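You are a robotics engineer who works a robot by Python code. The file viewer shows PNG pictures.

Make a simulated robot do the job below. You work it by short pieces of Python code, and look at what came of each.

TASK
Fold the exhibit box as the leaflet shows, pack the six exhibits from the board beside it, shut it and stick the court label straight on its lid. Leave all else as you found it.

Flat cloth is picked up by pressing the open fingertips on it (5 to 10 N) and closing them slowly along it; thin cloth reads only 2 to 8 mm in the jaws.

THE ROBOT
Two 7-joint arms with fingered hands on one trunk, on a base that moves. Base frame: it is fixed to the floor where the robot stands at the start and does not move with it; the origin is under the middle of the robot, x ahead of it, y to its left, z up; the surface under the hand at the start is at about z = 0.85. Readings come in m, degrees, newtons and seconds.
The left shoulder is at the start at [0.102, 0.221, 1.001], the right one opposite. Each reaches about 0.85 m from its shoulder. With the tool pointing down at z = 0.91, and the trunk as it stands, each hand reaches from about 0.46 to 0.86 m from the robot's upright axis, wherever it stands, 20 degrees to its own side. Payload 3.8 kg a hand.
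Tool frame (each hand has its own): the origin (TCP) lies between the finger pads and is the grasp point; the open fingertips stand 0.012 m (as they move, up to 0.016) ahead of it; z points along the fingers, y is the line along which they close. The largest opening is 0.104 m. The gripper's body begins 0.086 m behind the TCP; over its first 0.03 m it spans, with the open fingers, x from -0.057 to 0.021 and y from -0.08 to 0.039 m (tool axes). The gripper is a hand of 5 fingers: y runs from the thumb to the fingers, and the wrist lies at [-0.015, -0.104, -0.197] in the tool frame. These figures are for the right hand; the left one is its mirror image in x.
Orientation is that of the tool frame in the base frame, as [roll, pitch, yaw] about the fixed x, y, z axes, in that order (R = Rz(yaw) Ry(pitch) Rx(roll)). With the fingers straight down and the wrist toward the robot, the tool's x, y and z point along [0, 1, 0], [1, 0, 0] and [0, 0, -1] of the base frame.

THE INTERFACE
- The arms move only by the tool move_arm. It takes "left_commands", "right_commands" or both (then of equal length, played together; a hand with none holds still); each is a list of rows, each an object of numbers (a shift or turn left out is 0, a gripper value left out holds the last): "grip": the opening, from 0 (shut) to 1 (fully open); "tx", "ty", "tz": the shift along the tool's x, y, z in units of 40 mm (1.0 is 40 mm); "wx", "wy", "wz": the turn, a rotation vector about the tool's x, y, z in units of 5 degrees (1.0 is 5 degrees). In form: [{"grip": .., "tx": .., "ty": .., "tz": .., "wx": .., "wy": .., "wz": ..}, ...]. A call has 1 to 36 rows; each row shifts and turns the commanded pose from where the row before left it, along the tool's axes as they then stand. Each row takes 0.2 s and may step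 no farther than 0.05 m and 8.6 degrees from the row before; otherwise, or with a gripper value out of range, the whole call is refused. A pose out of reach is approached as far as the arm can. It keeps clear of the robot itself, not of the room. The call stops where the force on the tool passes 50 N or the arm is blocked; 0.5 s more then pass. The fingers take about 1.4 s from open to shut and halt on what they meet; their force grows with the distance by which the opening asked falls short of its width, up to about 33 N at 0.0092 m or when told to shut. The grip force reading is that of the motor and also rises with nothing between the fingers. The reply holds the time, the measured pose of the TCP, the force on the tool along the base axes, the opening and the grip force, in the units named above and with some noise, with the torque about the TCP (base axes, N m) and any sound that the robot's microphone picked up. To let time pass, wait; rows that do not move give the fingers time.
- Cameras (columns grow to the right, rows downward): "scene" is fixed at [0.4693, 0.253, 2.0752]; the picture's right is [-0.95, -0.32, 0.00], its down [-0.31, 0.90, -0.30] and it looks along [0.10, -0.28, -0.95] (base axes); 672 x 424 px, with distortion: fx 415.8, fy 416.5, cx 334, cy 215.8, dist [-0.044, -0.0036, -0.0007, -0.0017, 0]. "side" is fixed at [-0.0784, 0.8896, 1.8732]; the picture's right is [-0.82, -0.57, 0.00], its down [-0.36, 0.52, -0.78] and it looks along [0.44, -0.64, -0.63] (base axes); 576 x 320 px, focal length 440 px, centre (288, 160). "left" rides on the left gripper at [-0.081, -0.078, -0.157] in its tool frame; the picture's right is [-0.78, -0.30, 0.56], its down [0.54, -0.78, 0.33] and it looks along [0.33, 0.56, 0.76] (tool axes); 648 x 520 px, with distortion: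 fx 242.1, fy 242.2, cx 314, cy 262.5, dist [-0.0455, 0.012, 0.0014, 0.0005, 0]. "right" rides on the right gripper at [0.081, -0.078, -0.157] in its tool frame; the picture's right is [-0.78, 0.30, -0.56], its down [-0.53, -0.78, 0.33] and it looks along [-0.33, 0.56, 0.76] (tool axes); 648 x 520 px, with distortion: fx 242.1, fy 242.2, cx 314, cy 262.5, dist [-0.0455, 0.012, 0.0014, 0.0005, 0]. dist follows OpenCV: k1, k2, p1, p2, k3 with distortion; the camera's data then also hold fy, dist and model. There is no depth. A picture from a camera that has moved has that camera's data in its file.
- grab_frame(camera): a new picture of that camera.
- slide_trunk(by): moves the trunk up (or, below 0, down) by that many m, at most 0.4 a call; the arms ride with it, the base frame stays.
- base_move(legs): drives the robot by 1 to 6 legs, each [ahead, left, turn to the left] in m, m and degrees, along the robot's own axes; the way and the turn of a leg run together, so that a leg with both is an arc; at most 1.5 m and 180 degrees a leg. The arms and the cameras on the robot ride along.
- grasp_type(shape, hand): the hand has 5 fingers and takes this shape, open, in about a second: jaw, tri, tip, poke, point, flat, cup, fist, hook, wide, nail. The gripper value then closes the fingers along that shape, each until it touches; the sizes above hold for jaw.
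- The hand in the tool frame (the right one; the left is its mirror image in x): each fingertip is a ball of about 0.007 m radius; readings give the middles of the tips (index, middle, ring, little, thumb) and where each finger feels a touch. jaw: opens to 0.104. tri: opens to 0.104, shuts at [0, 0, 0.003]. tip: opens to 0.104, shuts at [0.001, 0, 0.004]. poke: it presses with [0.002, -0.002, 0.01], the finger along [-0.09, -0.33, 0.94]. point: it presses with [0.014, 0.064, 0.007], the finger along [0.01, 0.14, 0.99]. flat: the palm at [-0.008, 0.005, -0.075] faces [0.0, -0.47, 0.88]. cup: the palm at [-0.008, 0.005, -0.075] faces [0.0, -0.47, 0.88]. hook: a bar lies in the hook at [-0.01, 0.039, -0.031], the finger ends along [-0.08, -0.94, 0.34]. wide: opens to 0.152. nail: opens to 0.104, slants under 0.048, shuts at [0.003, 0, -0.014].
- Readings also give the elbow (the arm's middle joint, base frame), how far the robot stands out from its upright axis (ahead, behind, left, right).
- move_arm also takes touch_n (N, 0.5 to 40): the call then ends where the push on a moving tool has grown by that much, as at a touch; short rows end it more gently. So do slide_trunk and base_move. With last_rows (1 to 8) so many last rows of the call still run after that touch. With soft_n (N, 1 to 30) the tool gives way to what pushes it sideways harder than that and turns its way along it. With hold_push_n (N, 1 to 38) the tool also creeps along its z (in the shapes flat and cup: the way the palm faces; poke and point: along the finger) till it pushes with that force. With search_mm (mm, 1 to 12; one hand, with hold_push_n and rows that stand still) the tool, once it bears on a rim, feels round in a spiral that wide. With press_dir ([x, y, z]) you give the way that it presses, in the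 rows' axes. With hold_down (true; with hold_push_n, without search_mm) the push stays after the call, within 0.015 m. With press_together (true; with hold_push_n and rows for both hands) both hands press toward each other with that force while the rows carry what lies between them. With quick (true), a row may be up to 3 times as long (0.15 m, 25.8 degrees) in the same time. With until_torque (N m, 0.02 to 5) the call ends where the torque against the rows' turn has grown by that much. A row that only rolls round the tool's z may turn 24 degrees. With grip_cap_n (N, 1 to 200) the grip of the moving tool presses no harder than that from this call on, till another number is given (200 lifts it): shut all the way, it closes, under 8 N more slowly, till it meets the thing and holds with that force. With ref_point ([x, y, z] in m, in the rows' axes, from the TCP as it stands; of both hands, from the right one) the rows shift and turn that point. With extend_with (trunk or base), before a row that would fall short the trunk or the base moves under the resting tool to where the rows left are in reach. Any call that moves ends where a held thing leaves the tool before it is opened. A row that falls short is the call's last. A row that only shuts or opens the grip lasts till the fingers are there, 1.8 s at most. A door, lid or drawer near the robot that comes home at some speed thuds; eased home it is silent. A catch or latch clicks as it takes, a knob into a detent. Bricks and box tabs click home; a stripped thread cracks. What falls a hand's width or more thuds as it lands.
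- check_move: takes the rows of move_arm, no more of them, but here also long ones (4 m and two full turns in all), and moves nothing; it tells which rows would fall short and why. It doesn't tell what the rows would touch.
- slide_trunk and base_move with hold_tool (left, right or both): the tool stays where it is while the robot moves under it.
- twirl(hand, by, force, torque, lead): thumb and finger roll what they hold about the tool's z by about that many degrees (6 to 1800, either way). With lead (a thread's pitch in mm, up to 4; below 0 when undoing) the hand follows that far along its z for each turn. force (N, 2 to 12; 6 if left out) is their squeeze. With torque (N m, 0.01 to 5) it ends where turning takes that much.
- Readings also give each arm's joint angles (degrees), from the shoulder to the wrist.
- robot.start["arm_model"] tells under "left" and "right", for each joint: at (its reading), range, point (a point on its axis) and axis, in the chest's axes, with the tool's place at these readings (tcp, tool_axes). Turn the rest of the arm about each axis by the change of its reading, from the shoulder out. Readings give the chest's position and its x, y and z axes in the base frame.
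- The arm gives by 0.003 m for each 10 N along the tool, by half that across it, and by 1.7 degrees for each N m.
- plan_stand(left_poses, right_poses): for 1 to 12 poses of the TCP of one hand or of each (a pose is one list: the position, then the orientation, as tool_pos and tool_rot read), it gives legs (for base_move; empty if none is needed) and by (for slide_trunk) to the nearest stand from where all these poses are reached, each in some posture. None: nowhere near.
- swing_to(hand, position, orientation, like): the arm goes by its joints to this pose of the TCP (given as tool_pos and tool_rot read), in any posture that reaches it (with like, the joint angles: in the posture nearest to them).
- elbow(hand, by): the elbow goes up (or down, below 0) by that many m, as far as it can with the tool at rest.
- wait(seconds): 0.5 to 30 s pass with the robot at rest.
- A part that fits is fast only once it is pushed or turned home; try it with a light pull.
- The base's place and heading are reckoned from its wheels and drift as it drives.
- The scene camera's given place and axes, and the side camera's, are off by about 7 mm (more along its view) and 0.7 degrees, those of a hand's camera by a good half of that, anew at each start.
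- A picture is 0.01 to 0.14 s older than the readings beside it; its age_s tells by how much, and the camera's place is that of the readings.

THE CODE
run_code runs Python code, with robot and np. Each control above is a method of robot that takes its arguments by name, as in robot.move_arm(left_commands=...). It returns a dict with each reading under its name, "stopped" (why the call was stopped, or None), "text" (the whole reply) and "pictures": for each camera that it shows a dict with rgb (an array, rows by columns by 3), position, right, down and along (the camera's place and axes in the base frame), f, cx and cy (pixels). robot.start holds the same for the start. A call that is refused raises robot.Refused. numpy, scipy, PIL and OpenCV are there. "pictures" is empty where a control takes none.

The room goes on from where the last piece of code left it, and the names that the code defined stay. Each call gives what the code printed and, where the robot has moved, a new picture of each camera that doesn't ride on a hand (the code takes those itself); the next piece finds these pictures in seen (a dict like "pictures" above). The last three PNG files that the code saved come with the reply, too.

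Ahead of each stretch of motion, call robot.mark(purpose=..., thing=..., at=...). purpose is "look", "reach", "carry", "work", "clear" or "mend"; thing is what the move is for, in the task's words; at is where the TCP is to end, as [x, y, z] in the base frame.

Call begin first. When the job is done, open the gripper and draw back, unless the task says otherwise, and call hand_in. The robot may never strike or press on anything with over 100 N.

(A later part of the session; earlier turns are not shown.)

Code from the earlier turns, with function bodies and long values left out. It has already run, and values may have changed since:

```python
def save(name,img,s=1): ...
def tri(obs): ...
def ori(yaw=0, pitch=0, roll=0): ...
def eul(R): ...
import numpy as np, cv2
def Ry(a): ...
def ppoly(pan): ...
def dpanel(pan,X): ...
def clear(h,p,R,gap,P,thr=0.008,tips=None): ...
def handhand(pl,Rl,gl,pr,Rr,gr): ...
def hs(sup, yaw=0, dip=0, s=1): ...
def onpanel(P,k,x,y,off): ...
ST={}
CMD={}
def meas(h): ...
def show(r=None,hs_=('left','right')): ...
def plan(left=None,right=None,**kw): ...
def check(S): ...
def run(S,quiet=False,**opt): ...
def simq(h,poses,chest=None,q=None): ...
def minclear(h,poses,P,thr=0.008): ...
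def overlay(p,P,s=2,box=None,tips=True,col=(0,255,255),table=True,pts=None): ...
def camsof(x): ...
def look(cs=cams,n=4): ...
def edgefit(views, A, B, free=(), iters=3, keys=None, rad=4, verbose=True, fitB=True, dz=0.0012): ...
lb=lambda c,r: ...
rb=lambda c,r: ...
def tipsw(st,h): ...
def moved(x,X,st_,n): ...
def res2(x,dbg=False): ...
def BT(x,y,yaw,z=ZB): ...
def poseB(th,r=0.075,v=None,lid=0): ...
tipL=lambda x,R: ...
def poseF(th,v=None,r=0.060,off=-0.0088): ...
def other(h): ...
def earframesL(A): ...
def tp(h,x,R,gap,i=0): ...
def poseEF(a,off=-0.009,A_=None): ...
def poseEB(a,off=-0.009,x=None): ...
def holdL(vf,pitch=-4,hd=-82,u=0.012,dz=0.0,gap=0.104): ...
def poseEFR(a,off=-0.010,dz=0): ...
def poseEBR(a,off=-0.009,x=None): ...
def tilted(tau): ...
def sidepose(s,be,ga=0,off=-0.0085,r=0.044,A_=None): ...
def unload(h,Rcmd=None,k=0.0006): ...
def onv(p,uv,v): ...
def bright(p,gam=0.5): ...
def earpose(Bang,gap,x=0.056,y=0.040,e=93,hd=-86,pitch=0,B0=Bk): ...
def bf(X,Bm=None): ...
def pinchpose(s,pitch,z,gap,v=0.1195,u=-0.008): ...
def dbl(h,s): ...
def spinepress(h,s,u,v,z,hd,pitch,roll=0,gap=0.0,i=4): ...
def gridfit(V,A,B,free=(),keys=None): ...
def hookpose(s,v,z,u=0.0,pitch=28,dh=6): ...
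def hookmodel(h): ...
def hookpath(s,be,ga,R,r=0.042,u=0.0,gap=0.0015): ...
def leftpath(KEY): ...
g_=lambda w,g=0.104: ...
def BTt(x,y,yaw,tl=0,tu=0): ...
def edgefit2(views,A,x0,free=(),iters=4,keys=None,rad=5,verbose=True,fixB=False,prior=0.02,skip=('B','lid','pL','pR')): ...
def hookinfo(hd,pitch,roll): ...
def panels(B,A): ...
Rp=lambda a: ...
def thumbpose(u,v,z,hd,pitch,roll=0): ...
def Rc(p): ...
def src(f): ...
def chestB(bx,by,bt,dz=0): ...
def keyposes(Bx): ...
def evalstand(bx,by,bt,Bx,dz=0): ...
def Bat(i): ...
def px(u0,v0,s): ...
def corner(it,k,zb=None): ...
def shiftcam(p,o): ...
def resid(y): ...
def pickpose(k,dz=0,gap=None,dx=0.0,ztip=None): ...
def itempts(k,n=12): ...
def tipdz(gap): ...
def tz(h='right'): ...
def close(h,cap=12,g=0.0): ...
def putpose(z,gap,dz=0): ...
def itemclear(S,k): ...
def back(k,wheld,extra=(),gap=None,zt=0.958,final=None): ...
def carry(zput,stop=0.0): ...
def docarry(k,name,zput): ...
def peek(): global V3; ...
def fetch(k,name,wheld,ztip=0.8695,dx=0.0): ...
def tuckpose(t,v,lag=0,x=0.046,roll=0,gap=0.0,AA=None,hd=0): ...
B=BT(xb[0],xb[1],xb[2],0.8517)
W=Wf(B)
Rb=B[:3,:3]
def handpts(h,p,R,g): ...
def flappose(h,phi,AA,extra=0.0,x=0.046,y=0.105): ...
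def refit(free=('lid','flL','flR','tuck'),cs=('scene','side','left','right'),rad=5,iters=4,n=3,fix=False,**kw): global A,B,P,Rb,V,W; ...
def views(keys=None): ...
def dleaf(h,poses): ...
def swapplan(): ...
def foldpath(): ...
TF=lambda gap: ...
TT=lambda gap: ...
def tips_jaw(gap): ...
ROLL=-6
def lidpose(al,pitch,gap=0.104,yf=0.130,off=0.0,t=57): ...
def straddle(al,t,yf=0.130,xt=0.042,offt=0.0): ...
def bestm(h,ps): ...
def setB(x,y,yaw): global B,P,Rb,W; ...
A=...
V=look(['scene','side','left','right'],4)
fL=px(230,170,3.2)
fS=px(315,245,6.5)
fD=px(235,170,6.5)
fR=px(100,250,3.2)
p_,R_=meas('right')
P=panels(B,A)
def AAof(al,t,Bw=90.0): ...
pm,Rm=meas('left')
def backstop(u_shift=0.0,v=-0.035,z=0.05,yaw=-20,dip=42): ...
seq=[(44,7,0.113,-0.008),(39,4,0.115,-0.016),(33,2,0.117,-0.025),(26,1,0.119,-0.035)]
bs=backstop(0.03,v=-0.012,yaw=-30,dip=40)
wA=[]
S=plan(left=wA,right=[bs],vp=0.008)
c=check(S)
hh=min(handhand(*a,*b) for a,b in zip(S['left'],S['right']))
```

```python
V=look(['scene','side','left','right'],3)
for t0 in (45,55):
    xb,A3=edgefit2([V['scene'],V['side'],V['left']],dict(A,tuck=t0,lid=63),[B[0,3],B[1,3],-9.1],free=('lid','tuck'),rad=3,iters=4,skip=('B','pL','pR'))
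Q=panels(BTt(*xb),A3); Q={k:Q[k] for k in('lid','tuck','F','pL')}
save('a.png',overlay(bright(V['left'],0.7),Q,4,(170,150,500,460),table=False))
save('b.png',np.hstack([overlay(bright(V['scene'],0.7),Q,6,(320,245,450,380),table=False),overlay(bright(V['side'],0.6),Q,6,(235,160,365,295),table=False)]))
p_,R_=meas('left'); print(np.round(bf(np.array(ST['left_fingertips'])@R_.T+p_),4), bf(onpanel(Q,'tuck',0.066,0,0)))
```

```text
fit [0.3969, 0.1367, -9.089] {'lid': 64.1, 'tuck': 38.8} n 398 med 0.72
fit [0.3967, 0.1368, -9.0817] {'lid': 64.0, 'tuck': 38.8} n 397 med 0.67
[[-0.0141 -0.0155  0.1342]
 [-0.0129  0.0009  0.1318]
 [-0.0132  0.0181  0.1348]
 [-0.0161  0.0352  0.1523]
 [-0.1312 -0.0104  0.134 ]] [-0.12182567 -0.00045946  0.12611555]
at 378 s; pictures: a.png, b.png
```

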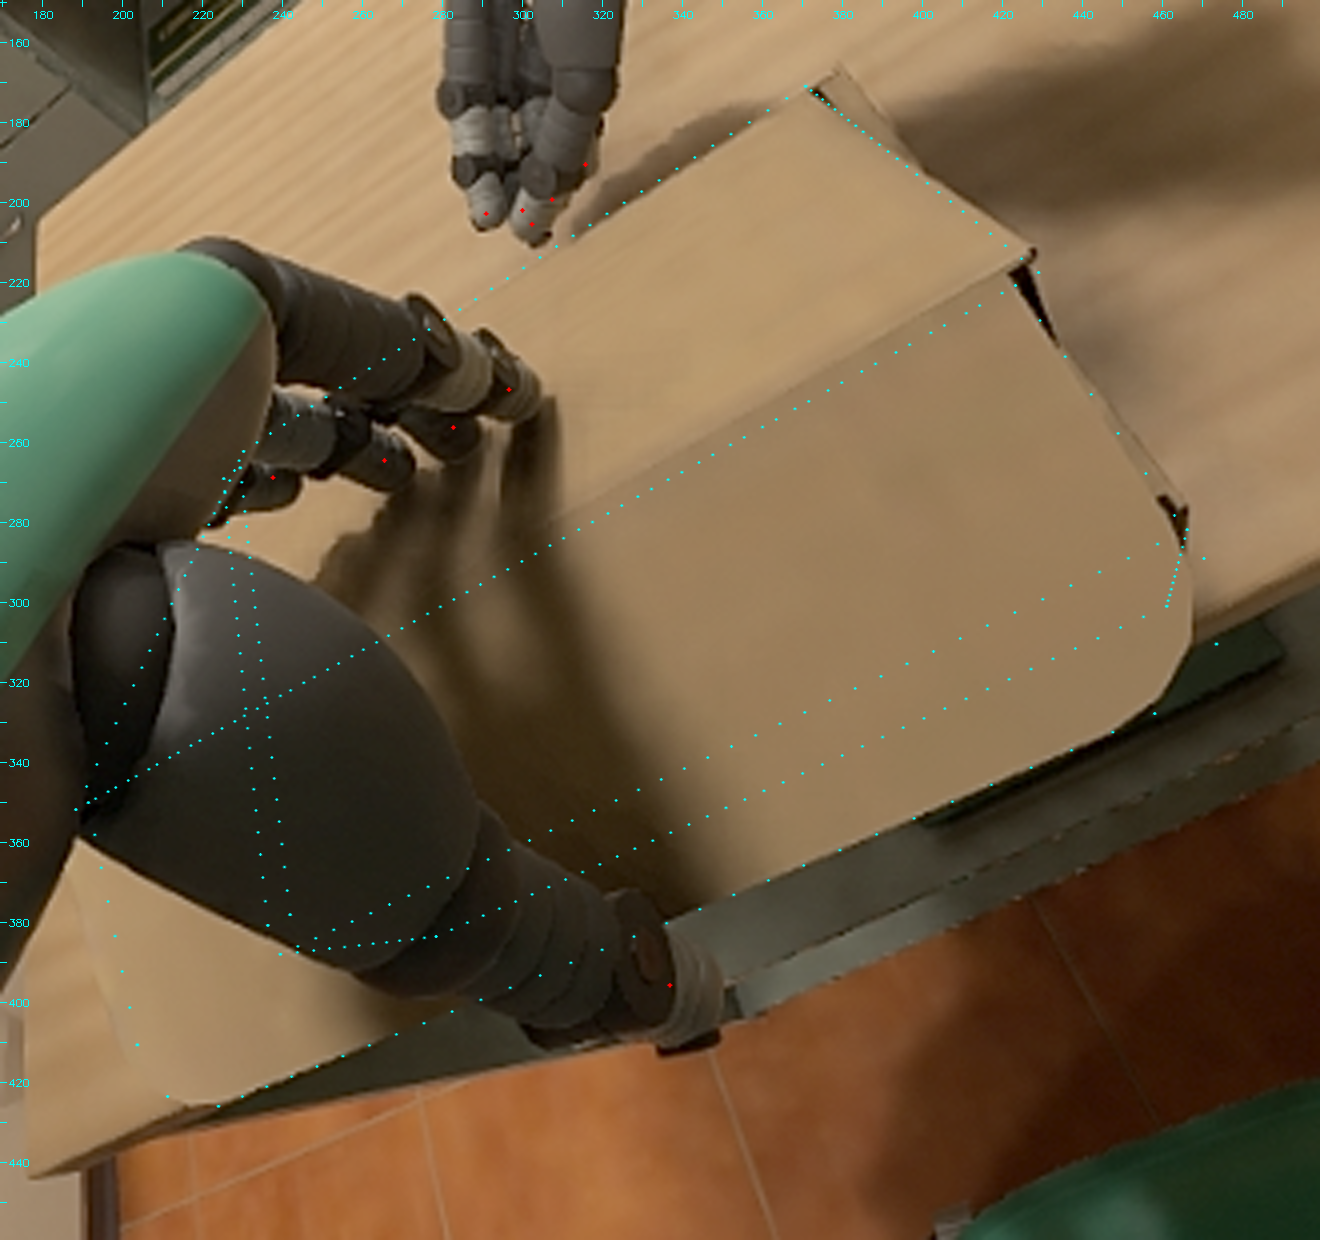

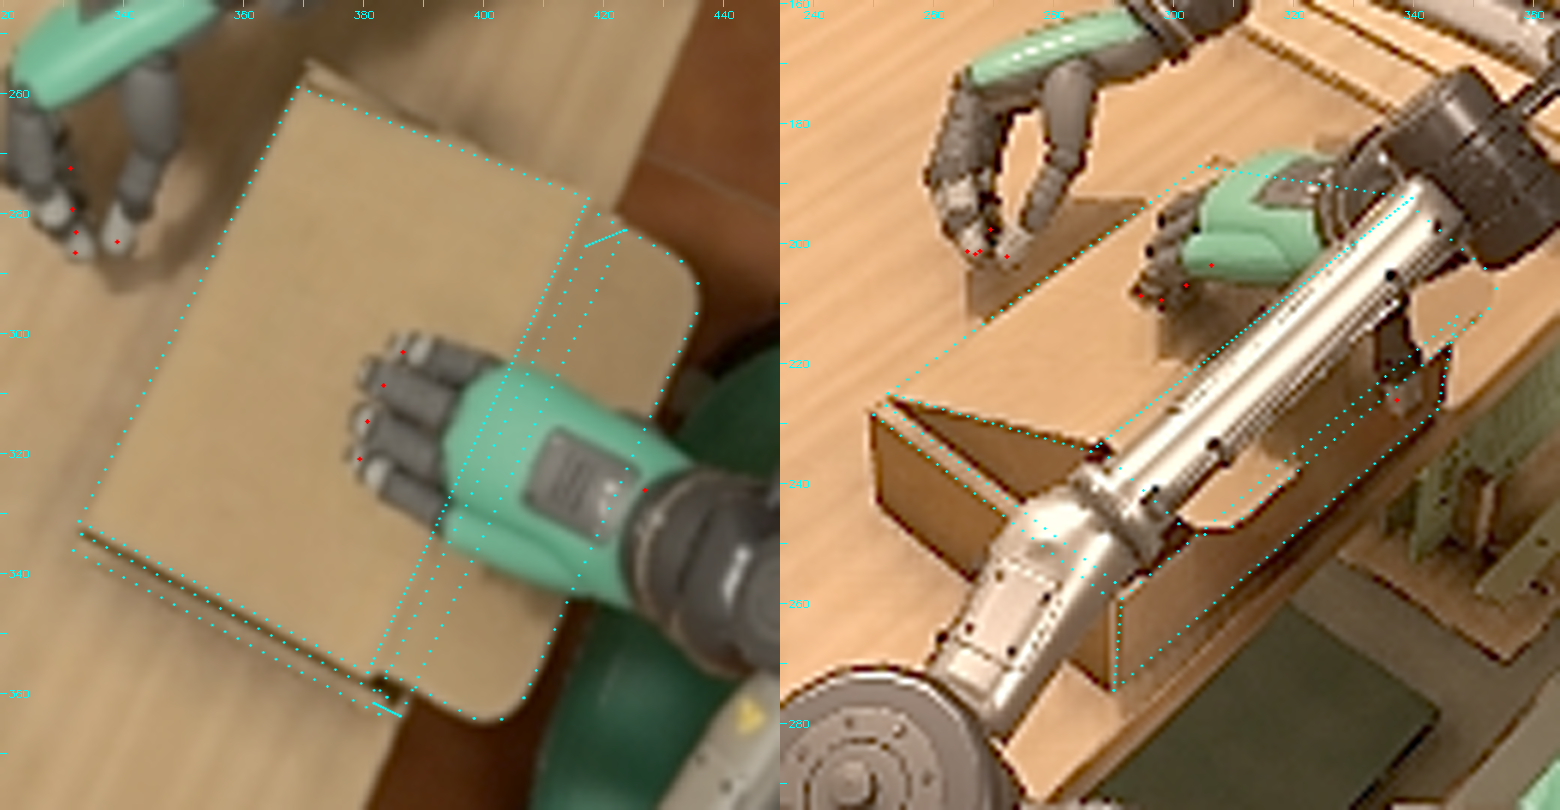

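```python
setB(0.3968,0.1368,-9.08); A.update(lid=63,tuck=40); P=panels(B,A)
p_,R_=meas('right'); thR=bf(R_@np.array(ST['right_fingertips'][4])+p_); SH=thR[0]-0.0075-0.081; print(thR,SH)
VL=-0.012
def shifted(ps,s): return (ps[0]+Rb[:,0]*s,)+tuple(ps[1:])
seqB=[(27,41,0.118,0.056,0,0.004),(28,55,0.122,0.054,0,0),(29,68,0.126,0.052,0.004,0),(29.5,78,0.128,0.050,0.02,0),(30,88,0.130,0.048,SH,0),(30,98,0.130,0.046,SH+0.001,0),(29.5,106,0.130,0.045,SH+0.001,0)]
wB=[shifted(straddle(al,t,yf,xt,o),s) for al,t,yf,xt,s,o in seqB]
for ps,(al,t,yf,xt,s,o) in zip(wB,seqB):
    print(al,t,np.round(bf(ps[0]),3),round(ps[2],4),np.round(eul(Rb.T@ps[1])),'tip',np.round(bf(onpanel(panels(B,AAof(al,t)),'tuck',0.066,0,0)),3),simq('left',[ps])[0][:2],handhand(*ps,*CMD['right'])[0])
S=plan(left=wB,vp=0.007,vr=4,vg=0.008); c=check(S)
```

```text
[ 0.12319654 -0.01075877  0.04886553] 0.03469654240920726
27 41 [-0.067 -0.012  0.143] 0.0768 [-176.    6.   90.] tip [-0.12  -0.     0.127] (array([  93,   29,  -66,  125,   61, -104,   85]), np.float64(0.0)) 124.7
28 55 [-0.066 -0.012  0.138] 0.0683 [173.   6.  89.] tip [-0.114  0.     0.115] (array([  93,   31,  -71,  132,   49, -102,   88]), np.float64(0.0)) 130.4
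29 68 [-0.06  -0.012  0.136] 0.061 [164.   6.  88.] tip [-0.105  0.     0.106] (array([  93,   32,  -76,  136,   38, -101,   91]), np.float64(0.0)) 132.0
29.5 78 [-0.041 -0.012  0.135] 0.0557 [157.   6.  88.] tip [-0.097 -0.     0.099] (array([ 93,  33, -80, 137,  28, -99,  91]), np.float64(0.0)) 123.0
30 88 [-0.024 -0.012  0.134] 0.0503 [150.   5.  87.] tip [-0.087 -0.     0.094] (array([ 93,  34, -84, 137,  18, -97,  92]), np.float64(0.0)) 115.3
30 98 [-0.019 -0.012  0.132] 0.0459 [143.   5.  86.] tip [-0.077  0.     0.089] (array([ 92,  34, -89, 137,   8, -96,  94]), np.float64(0.0)) 116.4
29.5 106 [-0.017 -0.012  0.129] 0.0427 [138.   4.  86.] tip [-0.068 -0.     0.085] (array([ 92,  34, -94, 138,  -1, -97,  96]), np.float64(0.0)) 118.8
check 19 rows: every row is in reach
left fingertips at the last pose, as now bent (base frame): [[0.422, 0.114, 1.016], [0.427, 0.13, 1.015], [0.429, 0.147, 1.017], [0.418, 0.166, 1.029], [0.336, 0.133, 0.939]]
at 380 s; pictures: scene, side
```

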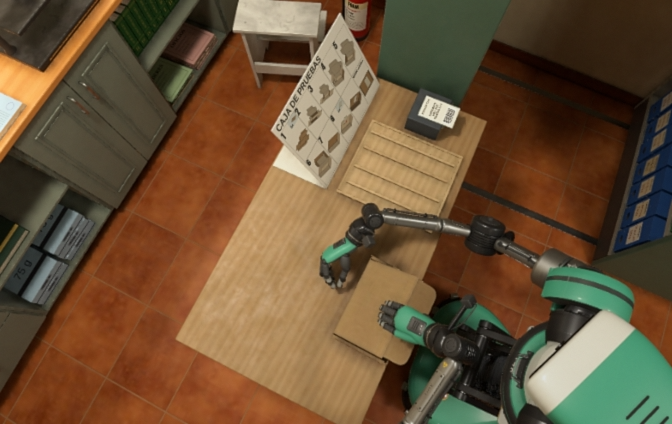

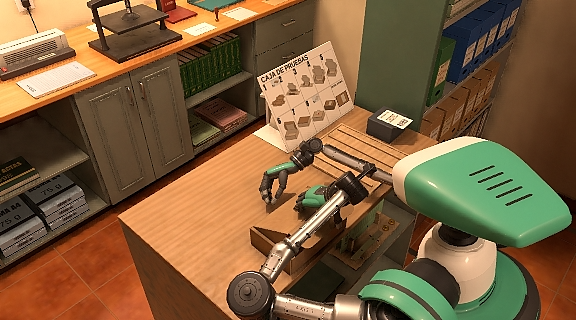

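```python
def quant(seq,g0,step=0.0033):
    out=[]; g=g0; gl=seq[-1][2]
    for i,(p,R,gg) in enumerate(seq):
        if i==len(seq)-1: g=gg if abs(gg-g)>=0.003 else g
        elif abs(gg-g)>=step and (abs(gg-gl)>=step or abs(gg-gl)<1e-6): g=gg
        elif abs(gg-g)>=step and abs(gg-gl)<step/2: g=gl
        out.append((p,R,g))
    return out
S=plan(left=wB[:5],vp=0.007,vr=4,vg=0.008); S['left']=quant(S['left'],0.104); print([round(s[2],4) for s in S['left']])
robot.mark(purpose='work',thing="exhibit box lid's tuck (guide it in)",at=[float(x) for x in wB[-1][0]])
r=run(S); print(tz('left'),tz('right')); show(hs_=('right',))
setB(*(B[:2,3]+Rb[:2,0]*SH),-9.1)
refit(lid=62,tuck=85,free=('lid','tuck'),rad=8,iters=6,n=1); views()
```

```text
[0.104, np.float64(0.0947), np.float64(0.0872), np.float64(0.0797), np.float64(0.0751), np.float64(0.0751), np.float64(0.0694), np.float64(0.0694), np.float64(0.0633), np.float64(0.0633), np.float64(0.0586), np.float64(0.0586), np.float64(0.0548), np.float64(0.0548), np.float64(0.0503), np.float64(0.0503)]
t 383.5 stopped: None
  left [0.3715, 0.1289, 0.9849] [150.5, 5.4, 78.0] err [-0.2 -0.1 -0.6] 0.9 F [-2.5, -0.8, 1.5] T [0.01, 0.11, 0.03] gap 0.0485 0.1 q [ 93  34 -85 136  20 -96  93] el [0.2679, 0.5118, 1.0725]
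   left_touch : [None, None, None, None, [0.0026, -0.0326, 0.0098]]
   right_touch : [None, None, None, None, [0.0027, -0.0263, -0.0143]]
   left joints allow a turn about the tool's z of : [260.0, -70.0]
[None, None, None, None, [0.3485, 0.1341, 0.9602]] [None, None, None, None, [0.506, 0.0897, 0.9135]]
t 383.5 stopped: None
  right [0.5273, 0.1078, 0.9023] [179.7, -50.1, 111.3] err [ 0.1 -0.1  0.6] 0.2 F [2.8, 0.6, -0.2] T [0.0, 0.01, -0.01] gap 0.0037 0.1 q [ 63  20 -34  67  86 -68   8] el [0.1709, -0.1452, 0.9508]
   left_touch : [None, None, None, None, [0.0026, -0.0326, 0.0098]]
   right_touch : [None, None, None, None, [0.0027, -0.0263, -0.0143]]
   left joints allow a turn about the tool's z of : [260.0, -70.0]
fit [0.4307, 0.1352, -6.9018] {'lid': 57.2, 'tuck': 87.2} n 252 med 0.89
at 384 s; pictures: scene, side, a.png, b.png
```

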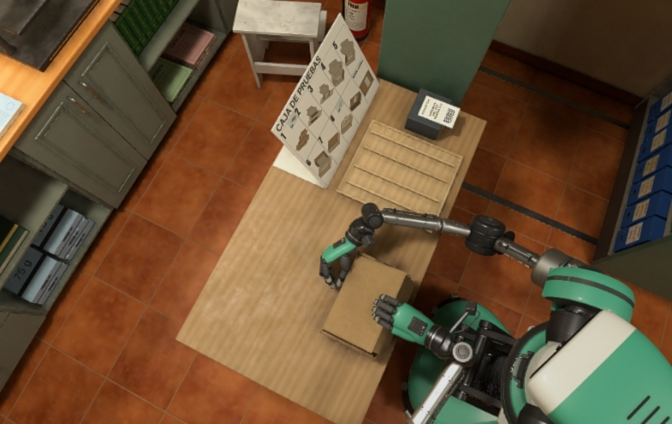

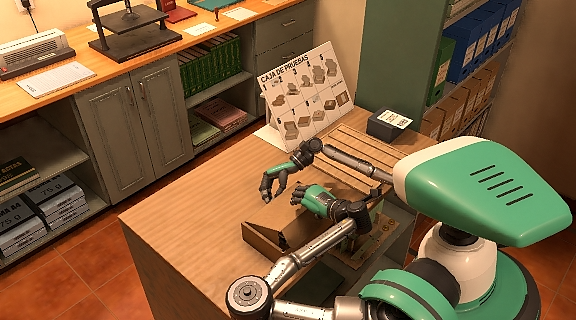

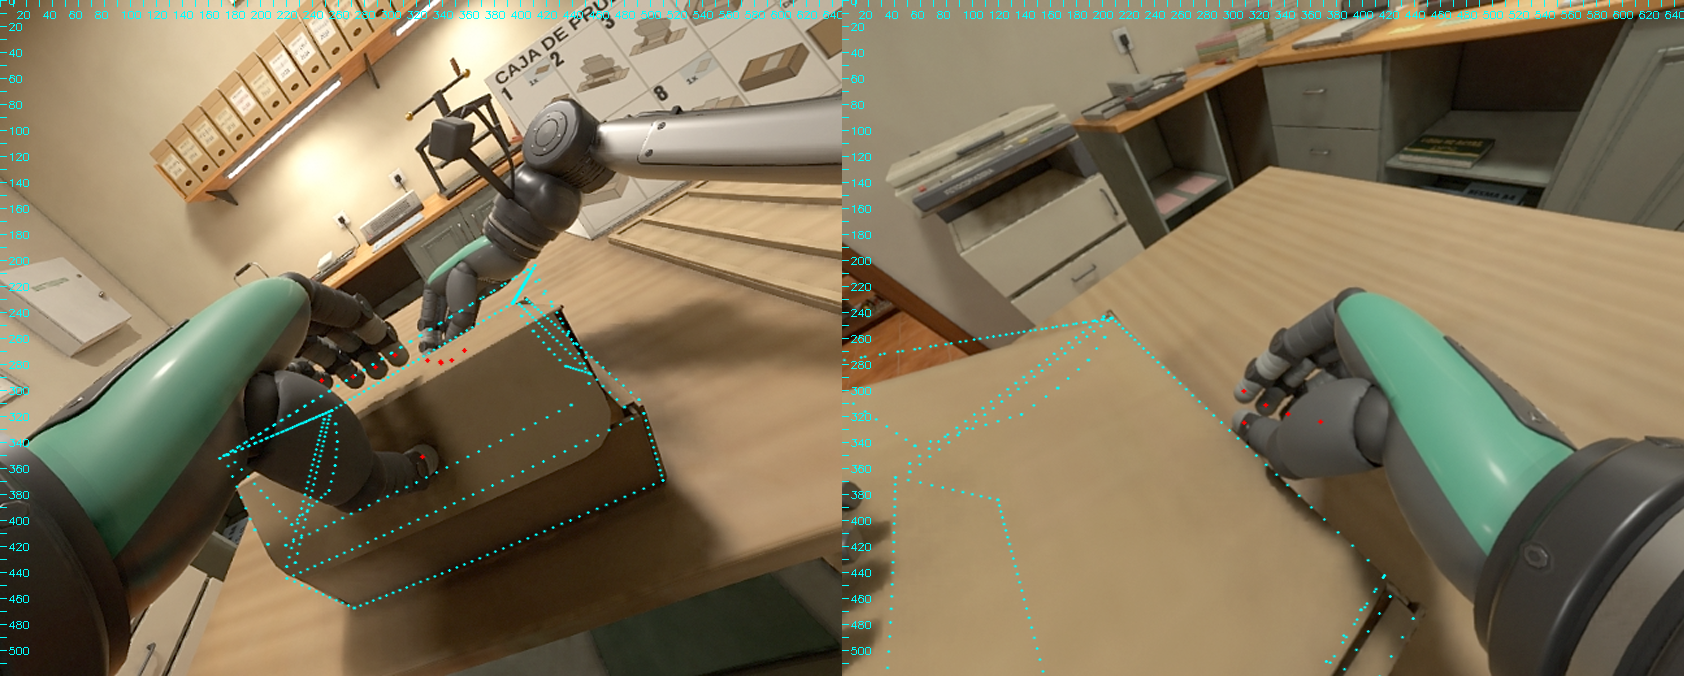

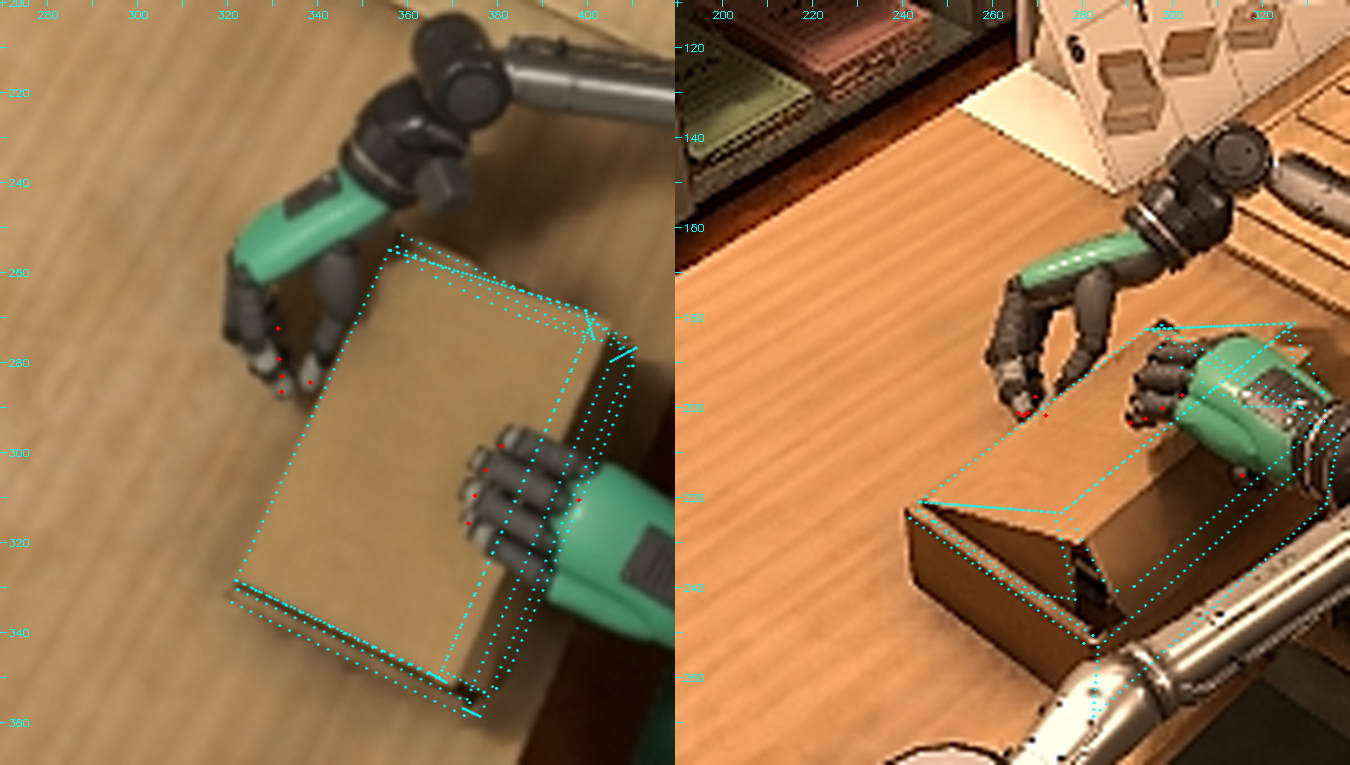

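```python
setB(0.429,0.134,-7.3)
refit(lid=67,tuck=76,free=('lid','tuck'),rad=5,iters=5,n=2)
Q={k:P[k] for k in('lid','tuck','F','pL')}
save('a.png',overlay(bright(V['left'],0.6),Q,4,(170,220,530,490),table=False))
save('b.png',np.hstack([overlay(bright(V['scene'],0.7),Q,6,(305,240,430,375),table=False),overlay(bright(V['side'],0.6),Q,6,(230,160,355,295),table=False)]))
p_,R_=meas('left'); print(np.round(bf(np.array(ST['left_fingertips'])@R_.T+p_),4), bf(onpanel(P,'tuck',0.066,0,0)),bf(onpanel(P,'tuck',0.0,0,0)))
M=P['tuck'][0]; print((np.array(tz('left')[4])-M[:3,3])@M[:3,:3])
```

```text
fit [0.4304, 0.1352, -6.8839] {'lid': 68.3, 'tuck': 69.9} n 254 med 0.77
[[-0.0296 -0.0201  0.1453]
 [-0.0269 -0.0042  0.1439]
 [-0.0268  0.0119  0.1463]
 [-0.0292  0.0286  0.1567]
 [-0.0842 -0.0146  0.1147]] [-0.10568211 -0.          0.0808629 ] [-0.06175867  0.          0.13012477]
[ 0.02908158 -0.01091442 -0.00012244]
at 384 s; pictures: a.png, b.png
```

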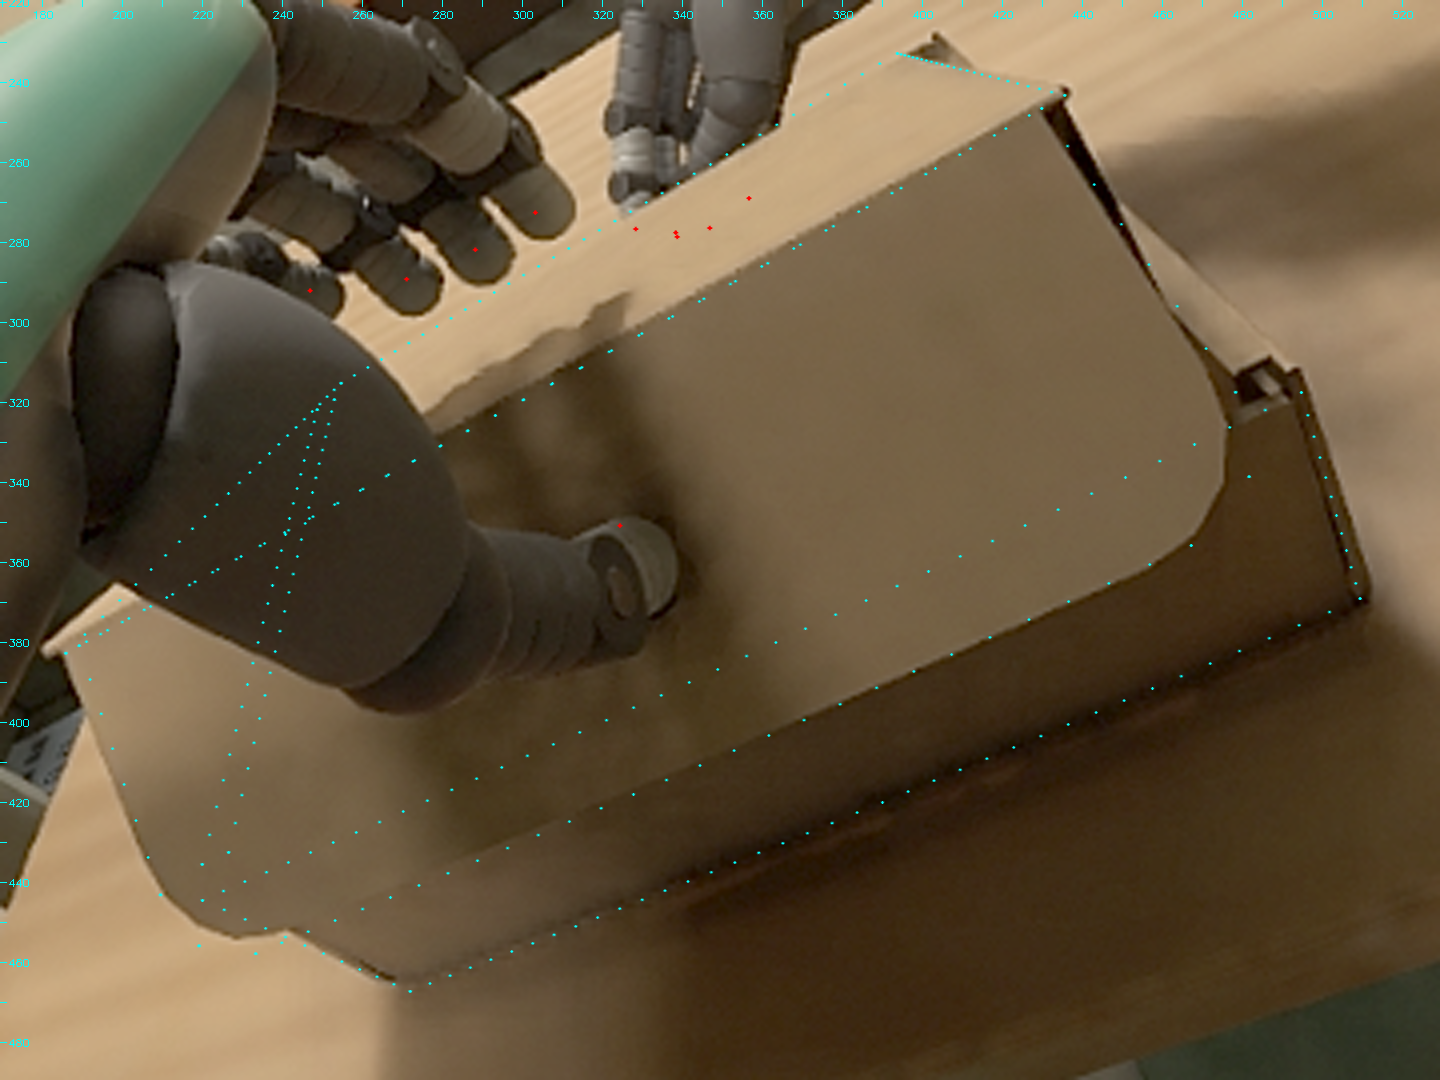

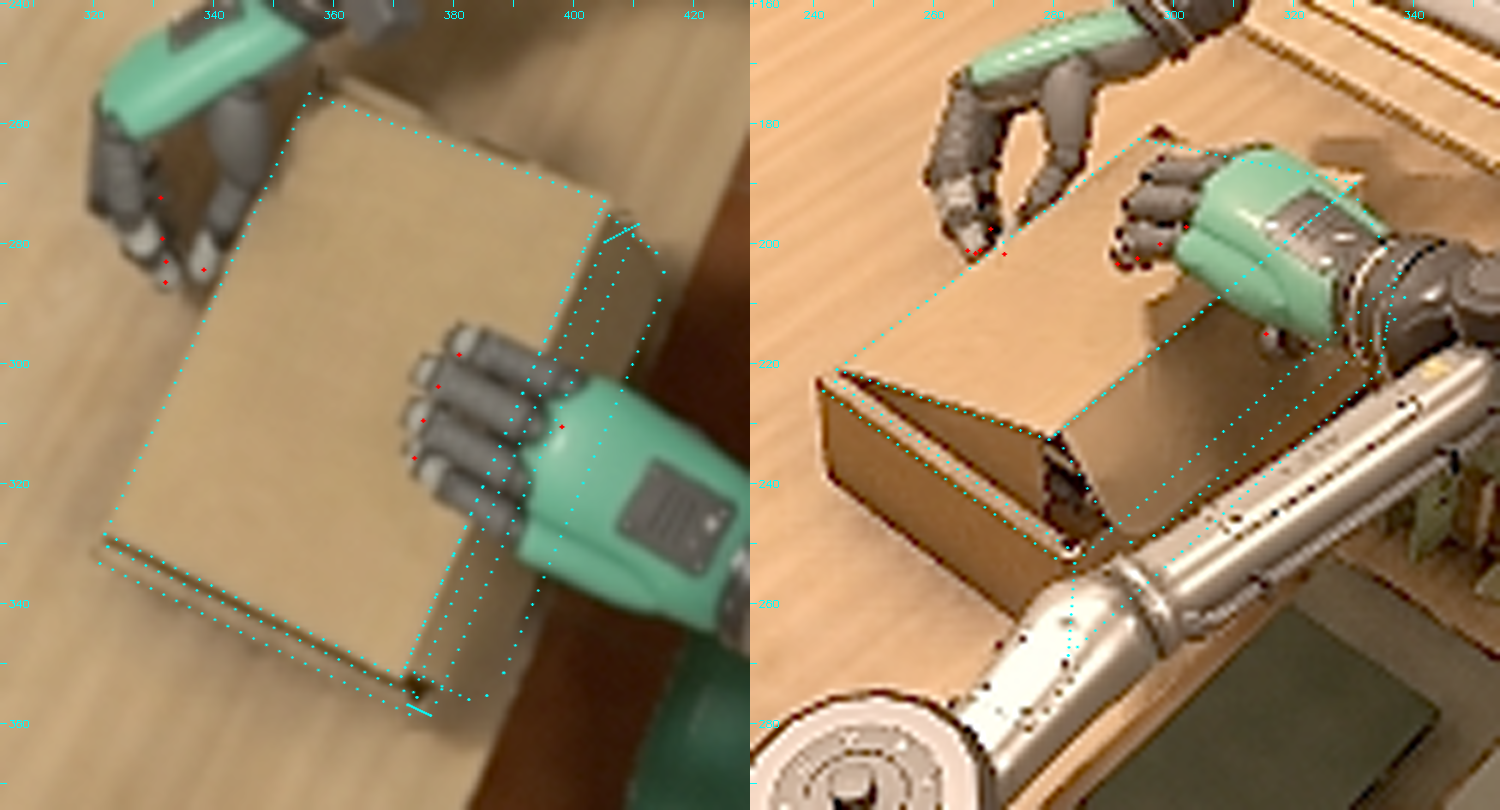

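```python
p_,R_=meas('right'); cR=bf(np.array(tz('right')[4])); print('stop contact',cR)
VL=-0.022
seqC=[(34,50,0.105,0.061)]
w0=straddle(27,60,0.118,0.042); w1=straddle(34,50,0.106,0.061)
for ps in (w0,w1): print(np.round(bf(ps[0]),3),round(ps[2],4),np.round(eul(Rb.T@ps[1])),simq('left',[ps])[0][:2])
S=plan(left=[w0,w1],vp=0.008,vr=5,vg=0.009); S['left']=quant(S['left'],CMD['left'][2]); c=check(S)
if 'every row' in c['text']:
    robot.mark(purpose='mend',thing="exhibit box lid's tuck (thumb nearer its tip)",at=[float(x) for x in w1[0]])
    r=run(S); print(tz('left'),tz('right'))
    refit(lid=57,tuck=51,free=('lid','tuck'),rad=8,iters=6,n=1); views(('lid','tuck','F','pL','pR'))
    p_,R_=meas('left'); M=P['tuck'][0]; print((np.array(ST['left_fingertips'][4])@R_.T+p_-M[:3,3])@M[:3,:3])
```

```text
stop contact [ 0.08048224 -0.03611674  0.0618    ]
[-0.059 -0.022  0.135] 0.0597 [174.   6.  89.] (array([ 94,  28, -73, 123,  49, -99,  86]), np.float64(0.1))
[-0.055 -0.022  0.149] 0.0895 [-175.    6.   91.] (array([  96,   26,  -68,  113,   62, -100,   81]), np.float64(0.0))
check 10 rows: every row is in reach
left fingertips at the last pose, as now bent (base frame): [[0.406, 0.109, 0.993], [0.406, 0.126, 0.991], [0.409, 0.142, 0.992], [0.414, 0.158, 1.003], [0.336, 0.123, 1.0]]
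t 386.4 stopped: None
  left [0.375, 0.1183, 1.0001] [-173.9, 5.9, 83.6] err [ 1.5 -2.  -1. ] 0.8 F [0.8, 0.0, 0.5] T [-0.01, -0.02, 0.01] gap 0.0913 0.0 q [  95   25  -67  112   61 -101   80] el [0.2851, 0.4731, 1.0883]
   right_touch : [None, None, None, None, [0.0032, -0.0194, 0.0059]]
   left joints allow a turn about the tool's z of : [200.0, -130.0]
[] [None, None, None, None, [0.5068, 0.1071, 0.9004]]
fit [0.4303, 0.1333, -7.8531] {'lid': 57.4, 'tuck': 49.5} n 301 med 0.78
[ 0.05583509 -0.02371299 -0.01224533]
at 386 s; pictures: scene, side, a.png, b.png
```

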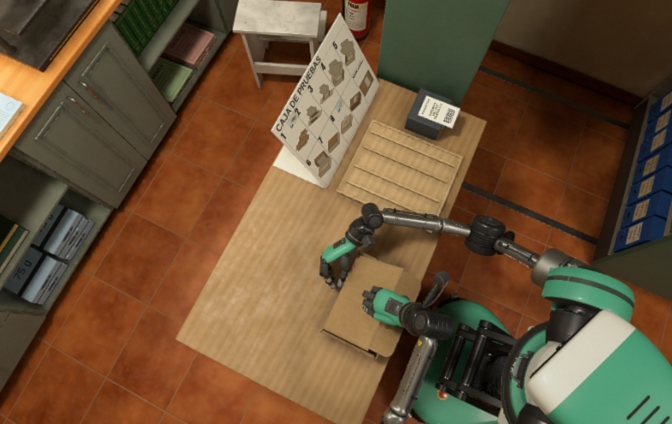

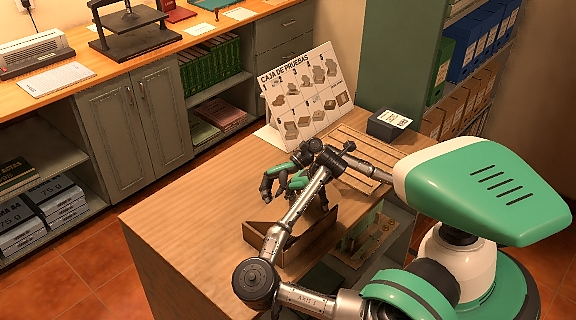

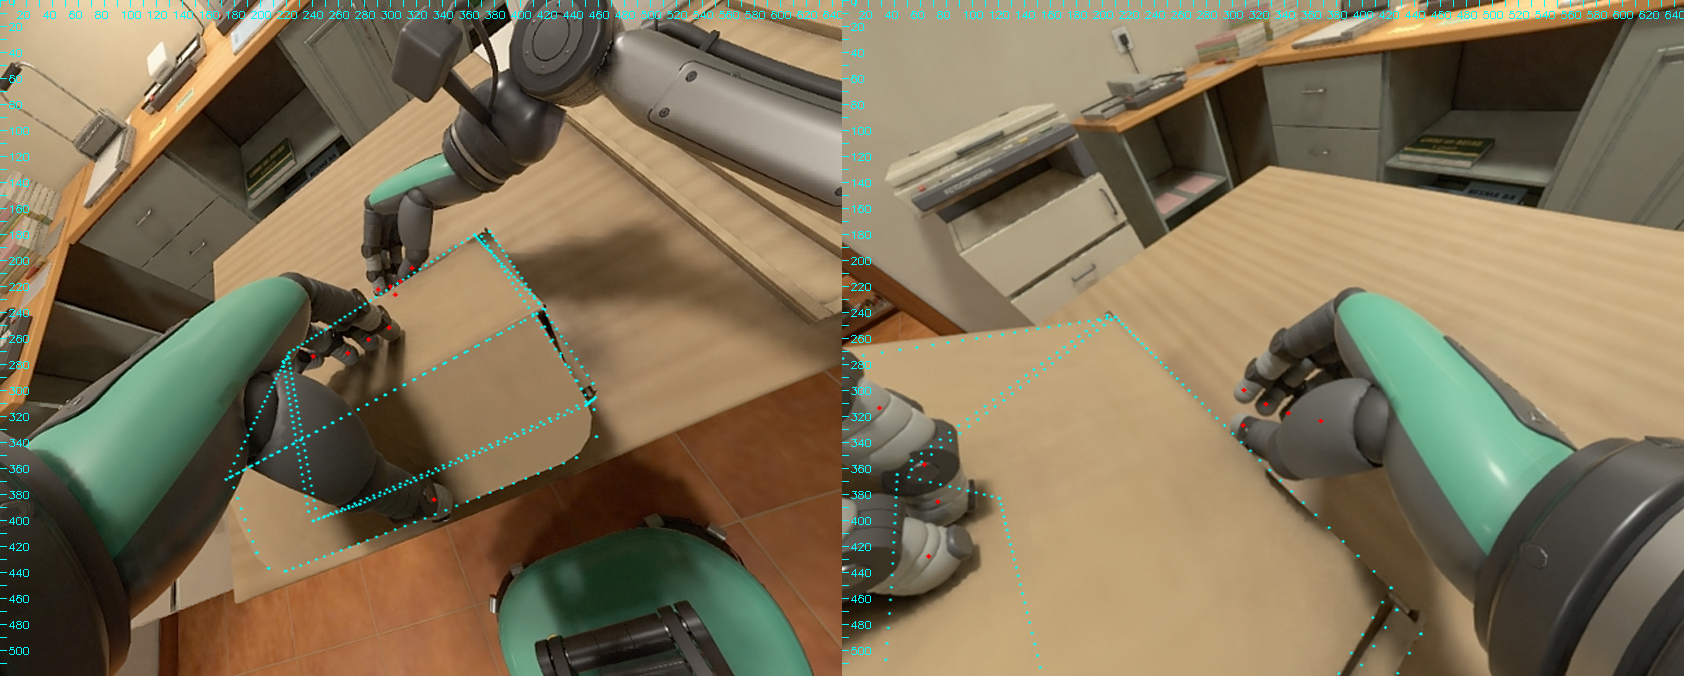

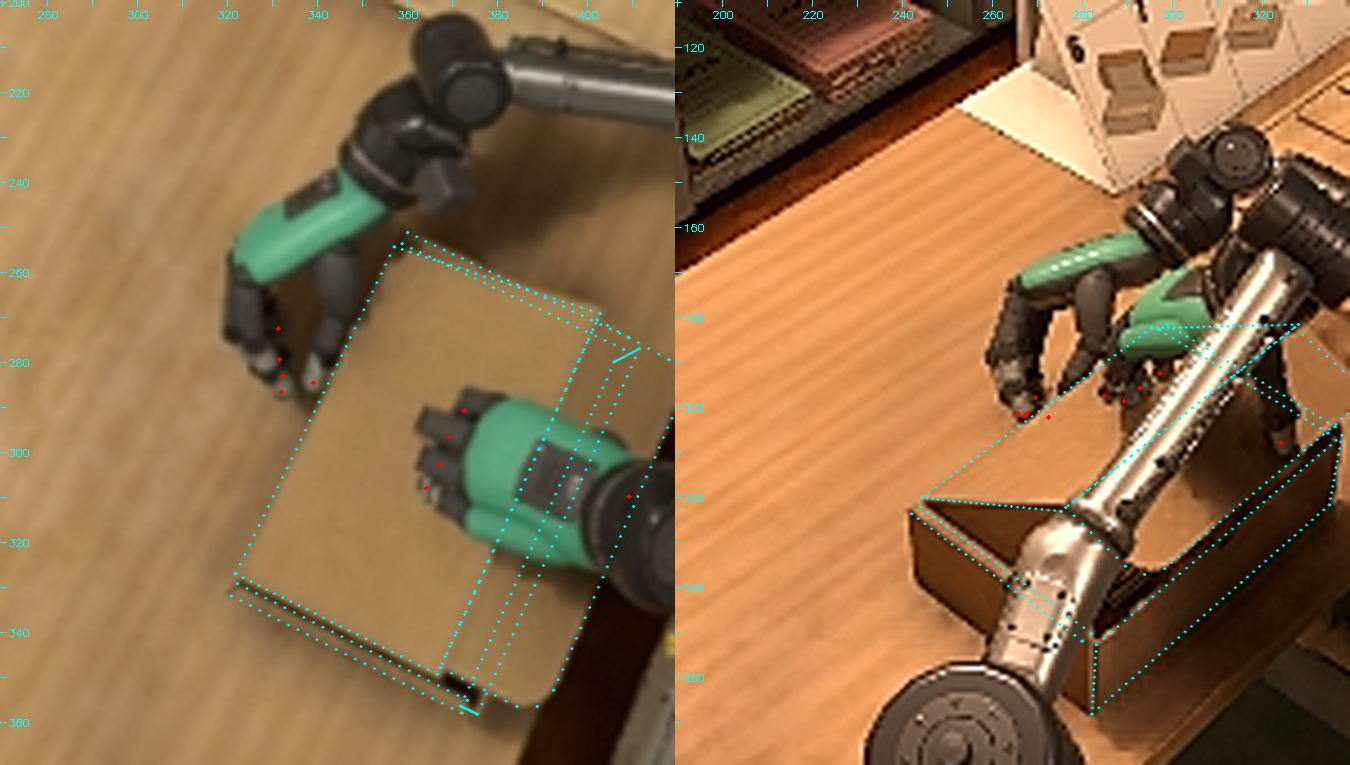

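```python
def strad2(al,t,yf,beta=None,xt=None,d=0.0085,low=0.0,fo=0.011):
    Q=panels(B,AAof(al,t)); Xf=onpanel(Q,'lid',yf,VL,-fo)
    if beta is not None:
        Xt=onpanel(Q,'tuck',0.066,VL,-0.001)+Rb@np.array([-d*np.cos(np.radians(beta)),0,d*np.sin(np.radians(beta))-low])
    else: Xt=onpanel(Q,'tuck',xt,VL,-d-0.0005)
    dd=Rb.T@(Xf-Xt); pitch=np.degrees(np.arctan2(dd[2],dd[0])); gap=np.linalg.norm(dd)-0.0155; R=Rb@ori(0,pitch)@Ry(ROLL)
    return (Xf-R@TF(gap),R,gap)
VL=-0.024
seqD=[(33,50,dict(yf=0.112,beta=55,d=0.013)),(33,52,dict(yf=0.113,beta=30,d=0.0095)),(33,64,dict(yf=0.112,beta=14,low=0.002)),(33,78,dict(yf=0.110,beta=4,low=0.002)),(33,90,dict(yf=0.108,beta=4,low=0.001)),(33,99,dict(yf=0.106,beta=14)),(32.5,107,dict(yf=0.106,xt=0.061))]
wD=[strad2(al,t,**k) for al,t,k in seqD]
for ps,(al,t,k) in zip(wD,seqD):
    Q=panels(B,AAof(al,t)); th=ps[0]+ps[1]@TT(ps[2]); M=Q['tuck'][0]
    print(al,t,np.round(bf(ps[0]),3),round(ps[2],4),np.round(eul(Rb.T@ps[1])),'th',np.round(bf(th),3),np.round((th-M[:3,3])@M[:3,:3],4),'tip',np.round(bf(onpanel(Q,'tuck',0.066,0,0)),3),clear('left',*ps,Q,0.003),simq('left',[ps])[0][:2])
S=plan(left=wD,vp=0.005,vr=3,vg=0.005); S['left']=quant(S['left'],CMD['left'][2]); print([round(float(s[2]),4) for s in S['left']]); c=check(S)
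```

```text
33 50 [-0.063 -0.024  0.15 ] 0.095 [-177.    6.   90.] th [-0.119 -0.024  0.15 ] [ 0.0699 -0.0239 -0.0138] tip [-0.111 -0.     0.137] [(1.3, 'lid', 'middle_tip')] (array([  95,   26,  -68,  117,   59, -101,   82]), np.float64(0.0))
33 52 [-0.064 -0.024  0.146] 0.0942 [178.   6.  90.] th [-0.119 -0.024  0.141] [ 0.0721 -0.0239 -0.0086] tip [-0.11  -0.     0.135] [(1.3, 'lid', 'middle_tip'), (2.6, 'tuck', 'thumb_tip')] (array([  95,   27,  -70,  120,   54, -100,   84]), np.float64(0.0))
33 64 [-0.061 -0.024  0.137] 0.0914 [169.   6.  89.] th [-0.113 -0.024  0.124] [ 0.0729 -0.0239 -0.0058] tip [-0.105  0.     0.123] [(0.8, 'tuck', 'thumb_tip'), (1.4, 'lid', 'middle_tip')] (array([ 94,  29, -74, 126,  44, -99,  87]), np.float64(0.0))
33 78 [-0.056 -0.024  0.13 ] 0.0873 [161.   6.  88.] th [-0.104 -0.024  0.11 ] [ 0.0728 -0.0239 -0.0064] tip [-0.095 -0.     0.11 ] [(1.1, 'tuck', 'thumb_tip'), (1.5, 'lid', 'middle_tip')] (array([ 94,  30, -79, 130,  33, -98,  90]), np.float64(0.0))
33 90 [-0.05  -0.024  0.125] 0.0815 [155.   5.  87.] th [-0.093 -0.024  0.102] [ 0.0707 -0.0239 -0.0083] tip [-0.084 -0.     0.101] [(1.4, 'tuck', 'thumb_tip'), (1.7, 'lid', 'middle_tip')] (array([ 93,  30, -83, 131,  25, -97,  92]), np.float64(0.0))
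33 99 [-0.045 -0.024  0.123] 0.0754 [152.   5.  87.] th [-0.084 -0.024  0.099] [ 0.0672 -0.0239 -0.0098] tip [-0.075  0.     0.096] [(1.6, 'lid', 'middle_tip'), (1.7, 'tuck', 'thumb_tip'), (2.9, 'lid', 'index_tip')] (array([ 93,  30, -85, 132,  20, -96,  93]), np.float64(0.0))
32.5 107 [-0.04  -0.024  0.123] 0.0653 [149.   5.  87.] th [-0.074 -0.024  0.1  ] [ 0.0607 -0.0239 -0.0094] tip [-0.066  0.     0.092] [(1.1, 'tuck', 'thumb_tip'), (1.7, 'lid', 'middle_tip'), (2.8, 'lid', 'index_tip')] (array([ 93,  31, -86, 132,  16, -96,  93]), np.float64(0.0))
[0.0895, 0.0932, 0.0932, 0.0932, 0.0932, 0.0932, 0.0932, 0.0932, 0.0888, 0.0888, 0.0843, 0.0843, 0.0763, 0.0714, 0.0714, 0.0653]
check 16 rows: every row is in reach
left fingertips at the last pose, as now bent (base frame): [[0.433, 0.101, 0.996], [0.438, 0.118, 0.995], [0.438, 0.135, 0.995], [0.433, 0.153, 1.009], [0.344, 0.12, 0.944]]
at 386 s; pictures: scene, side
```

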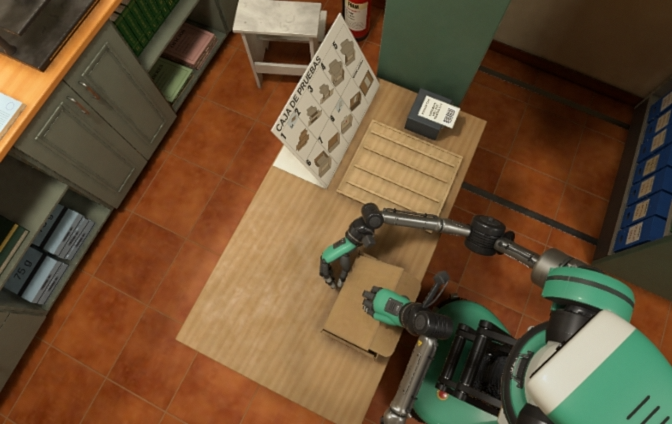

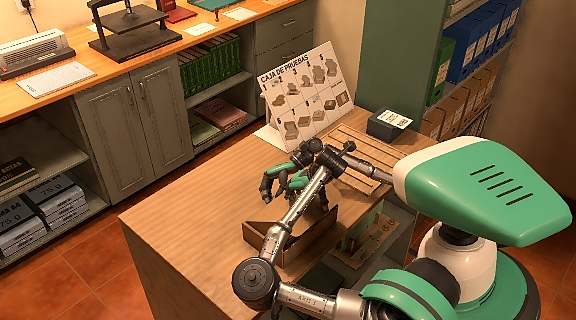

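```python
def quantT(seq,g0):
    q=quant(seq,g0); return [(p+R@(TT(g)-TT(gq)),R,gq) for (p,R,g),(_,_,gq) in zip(seq,q)]
S=plan(left=wD[:4],vp=0.005,vr=3,vg=0.005); S['left']=quantT(S['left'],CMD['left'][2]); print([round(float(s[2]),4) for s in S['left']])
robot.mark(purpose='work',thing="exhibit box lid's tuck (guide it in)",at=[float(x) for x in wD[-1][0]])
r=run(S); print(tz('left'),tz('right')); show(hs_=('right',))
def state(al,t):
    refit(lid=90-al,tuck=t,free=('lid','tuck'),rad=7,iters=6,n=1); views(('lid','tuck','F','pL','pR'))
    p_,R_=meas('left'); M=P['tuck'][0]; print('alpha',90-A['lid'],'thumb on tuck',np.round((np.array(ST['left_fingertips'][4])@R_.T+p_-M[:3,3])@M[:3,:3],4),'tip',np.round(bf(onpanel(P,'tuck',0.066,0,0)),4))
state(31,76)
```

```text
[0.0895, 0.0931, 0.0931, 0.0931, 0.0931, 0.0931, 0.0931, 0.0931, 0.0931, 0.0873, 0.0873]
t 389.1 stopped: None
  left [0.3693, 0.1153, 0.9801] [161.6, 5.7, 80.1] err [-2.1 -2.2 -1.2] 0.9 F [-2.3, 0.4, 1.7] T [0.06, 0.01, -0.03] gap 0.0894 5.3 q [ 93  30 -79 129  33 -97  90] el [0.274, 0.492, 1.0774]
   left_touch : [None, None, [0.0284, 0.043, 0.0037], None, [0.001, -0.0439, 0.0056]]
   right_touch : [None, None, None, None, [0.0026, -0.027, -0.0144]]
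   left joints allow a turn about the tool's z of : [250.0, -80.0]
[None, None, [0.4157, 0.1369, 0.9873], None, [0.3298, 0.1213, 0.9609]] [None, None, None, None, [0.5051, 0.0894, 0.9132]]
t 389.1 stopped: None
  right [0.527, 0.1079, 0.9021] [179.7, -50.1, 111.3] err [-0.2 -0.   0.4] 0.2 F [0.8, -0.6, 0.8] T [0.0, 0.02, 0.0] gap 0.0038 0.1 q [ 63  20 -34  67  86 -68   8] el [0.1709, -0.1452, 0.9508]
   left_touch : [None, None, [0.0284, 0.043, 0.0037], None, [0.001, -0.0439, 0.0056]]
   right_touch : [None, None, None, None, [0.0026, -0.027, -0.0144]]
   left joints allow a turn about the tool's z of : [250.0, -80.0]
fit [0.4298, 0.1329, -7.6734] {'lid': 58.1, 'tuck': 74.9} n 317 med 0.74
alpha 31.857928729661815 thumb on tuck [ 0.0697 -0.0256 -0.004 ] tip [-0.0978 -0.      0.1092]
at 389 s; pictures: scene, side, a.png, b.png
```

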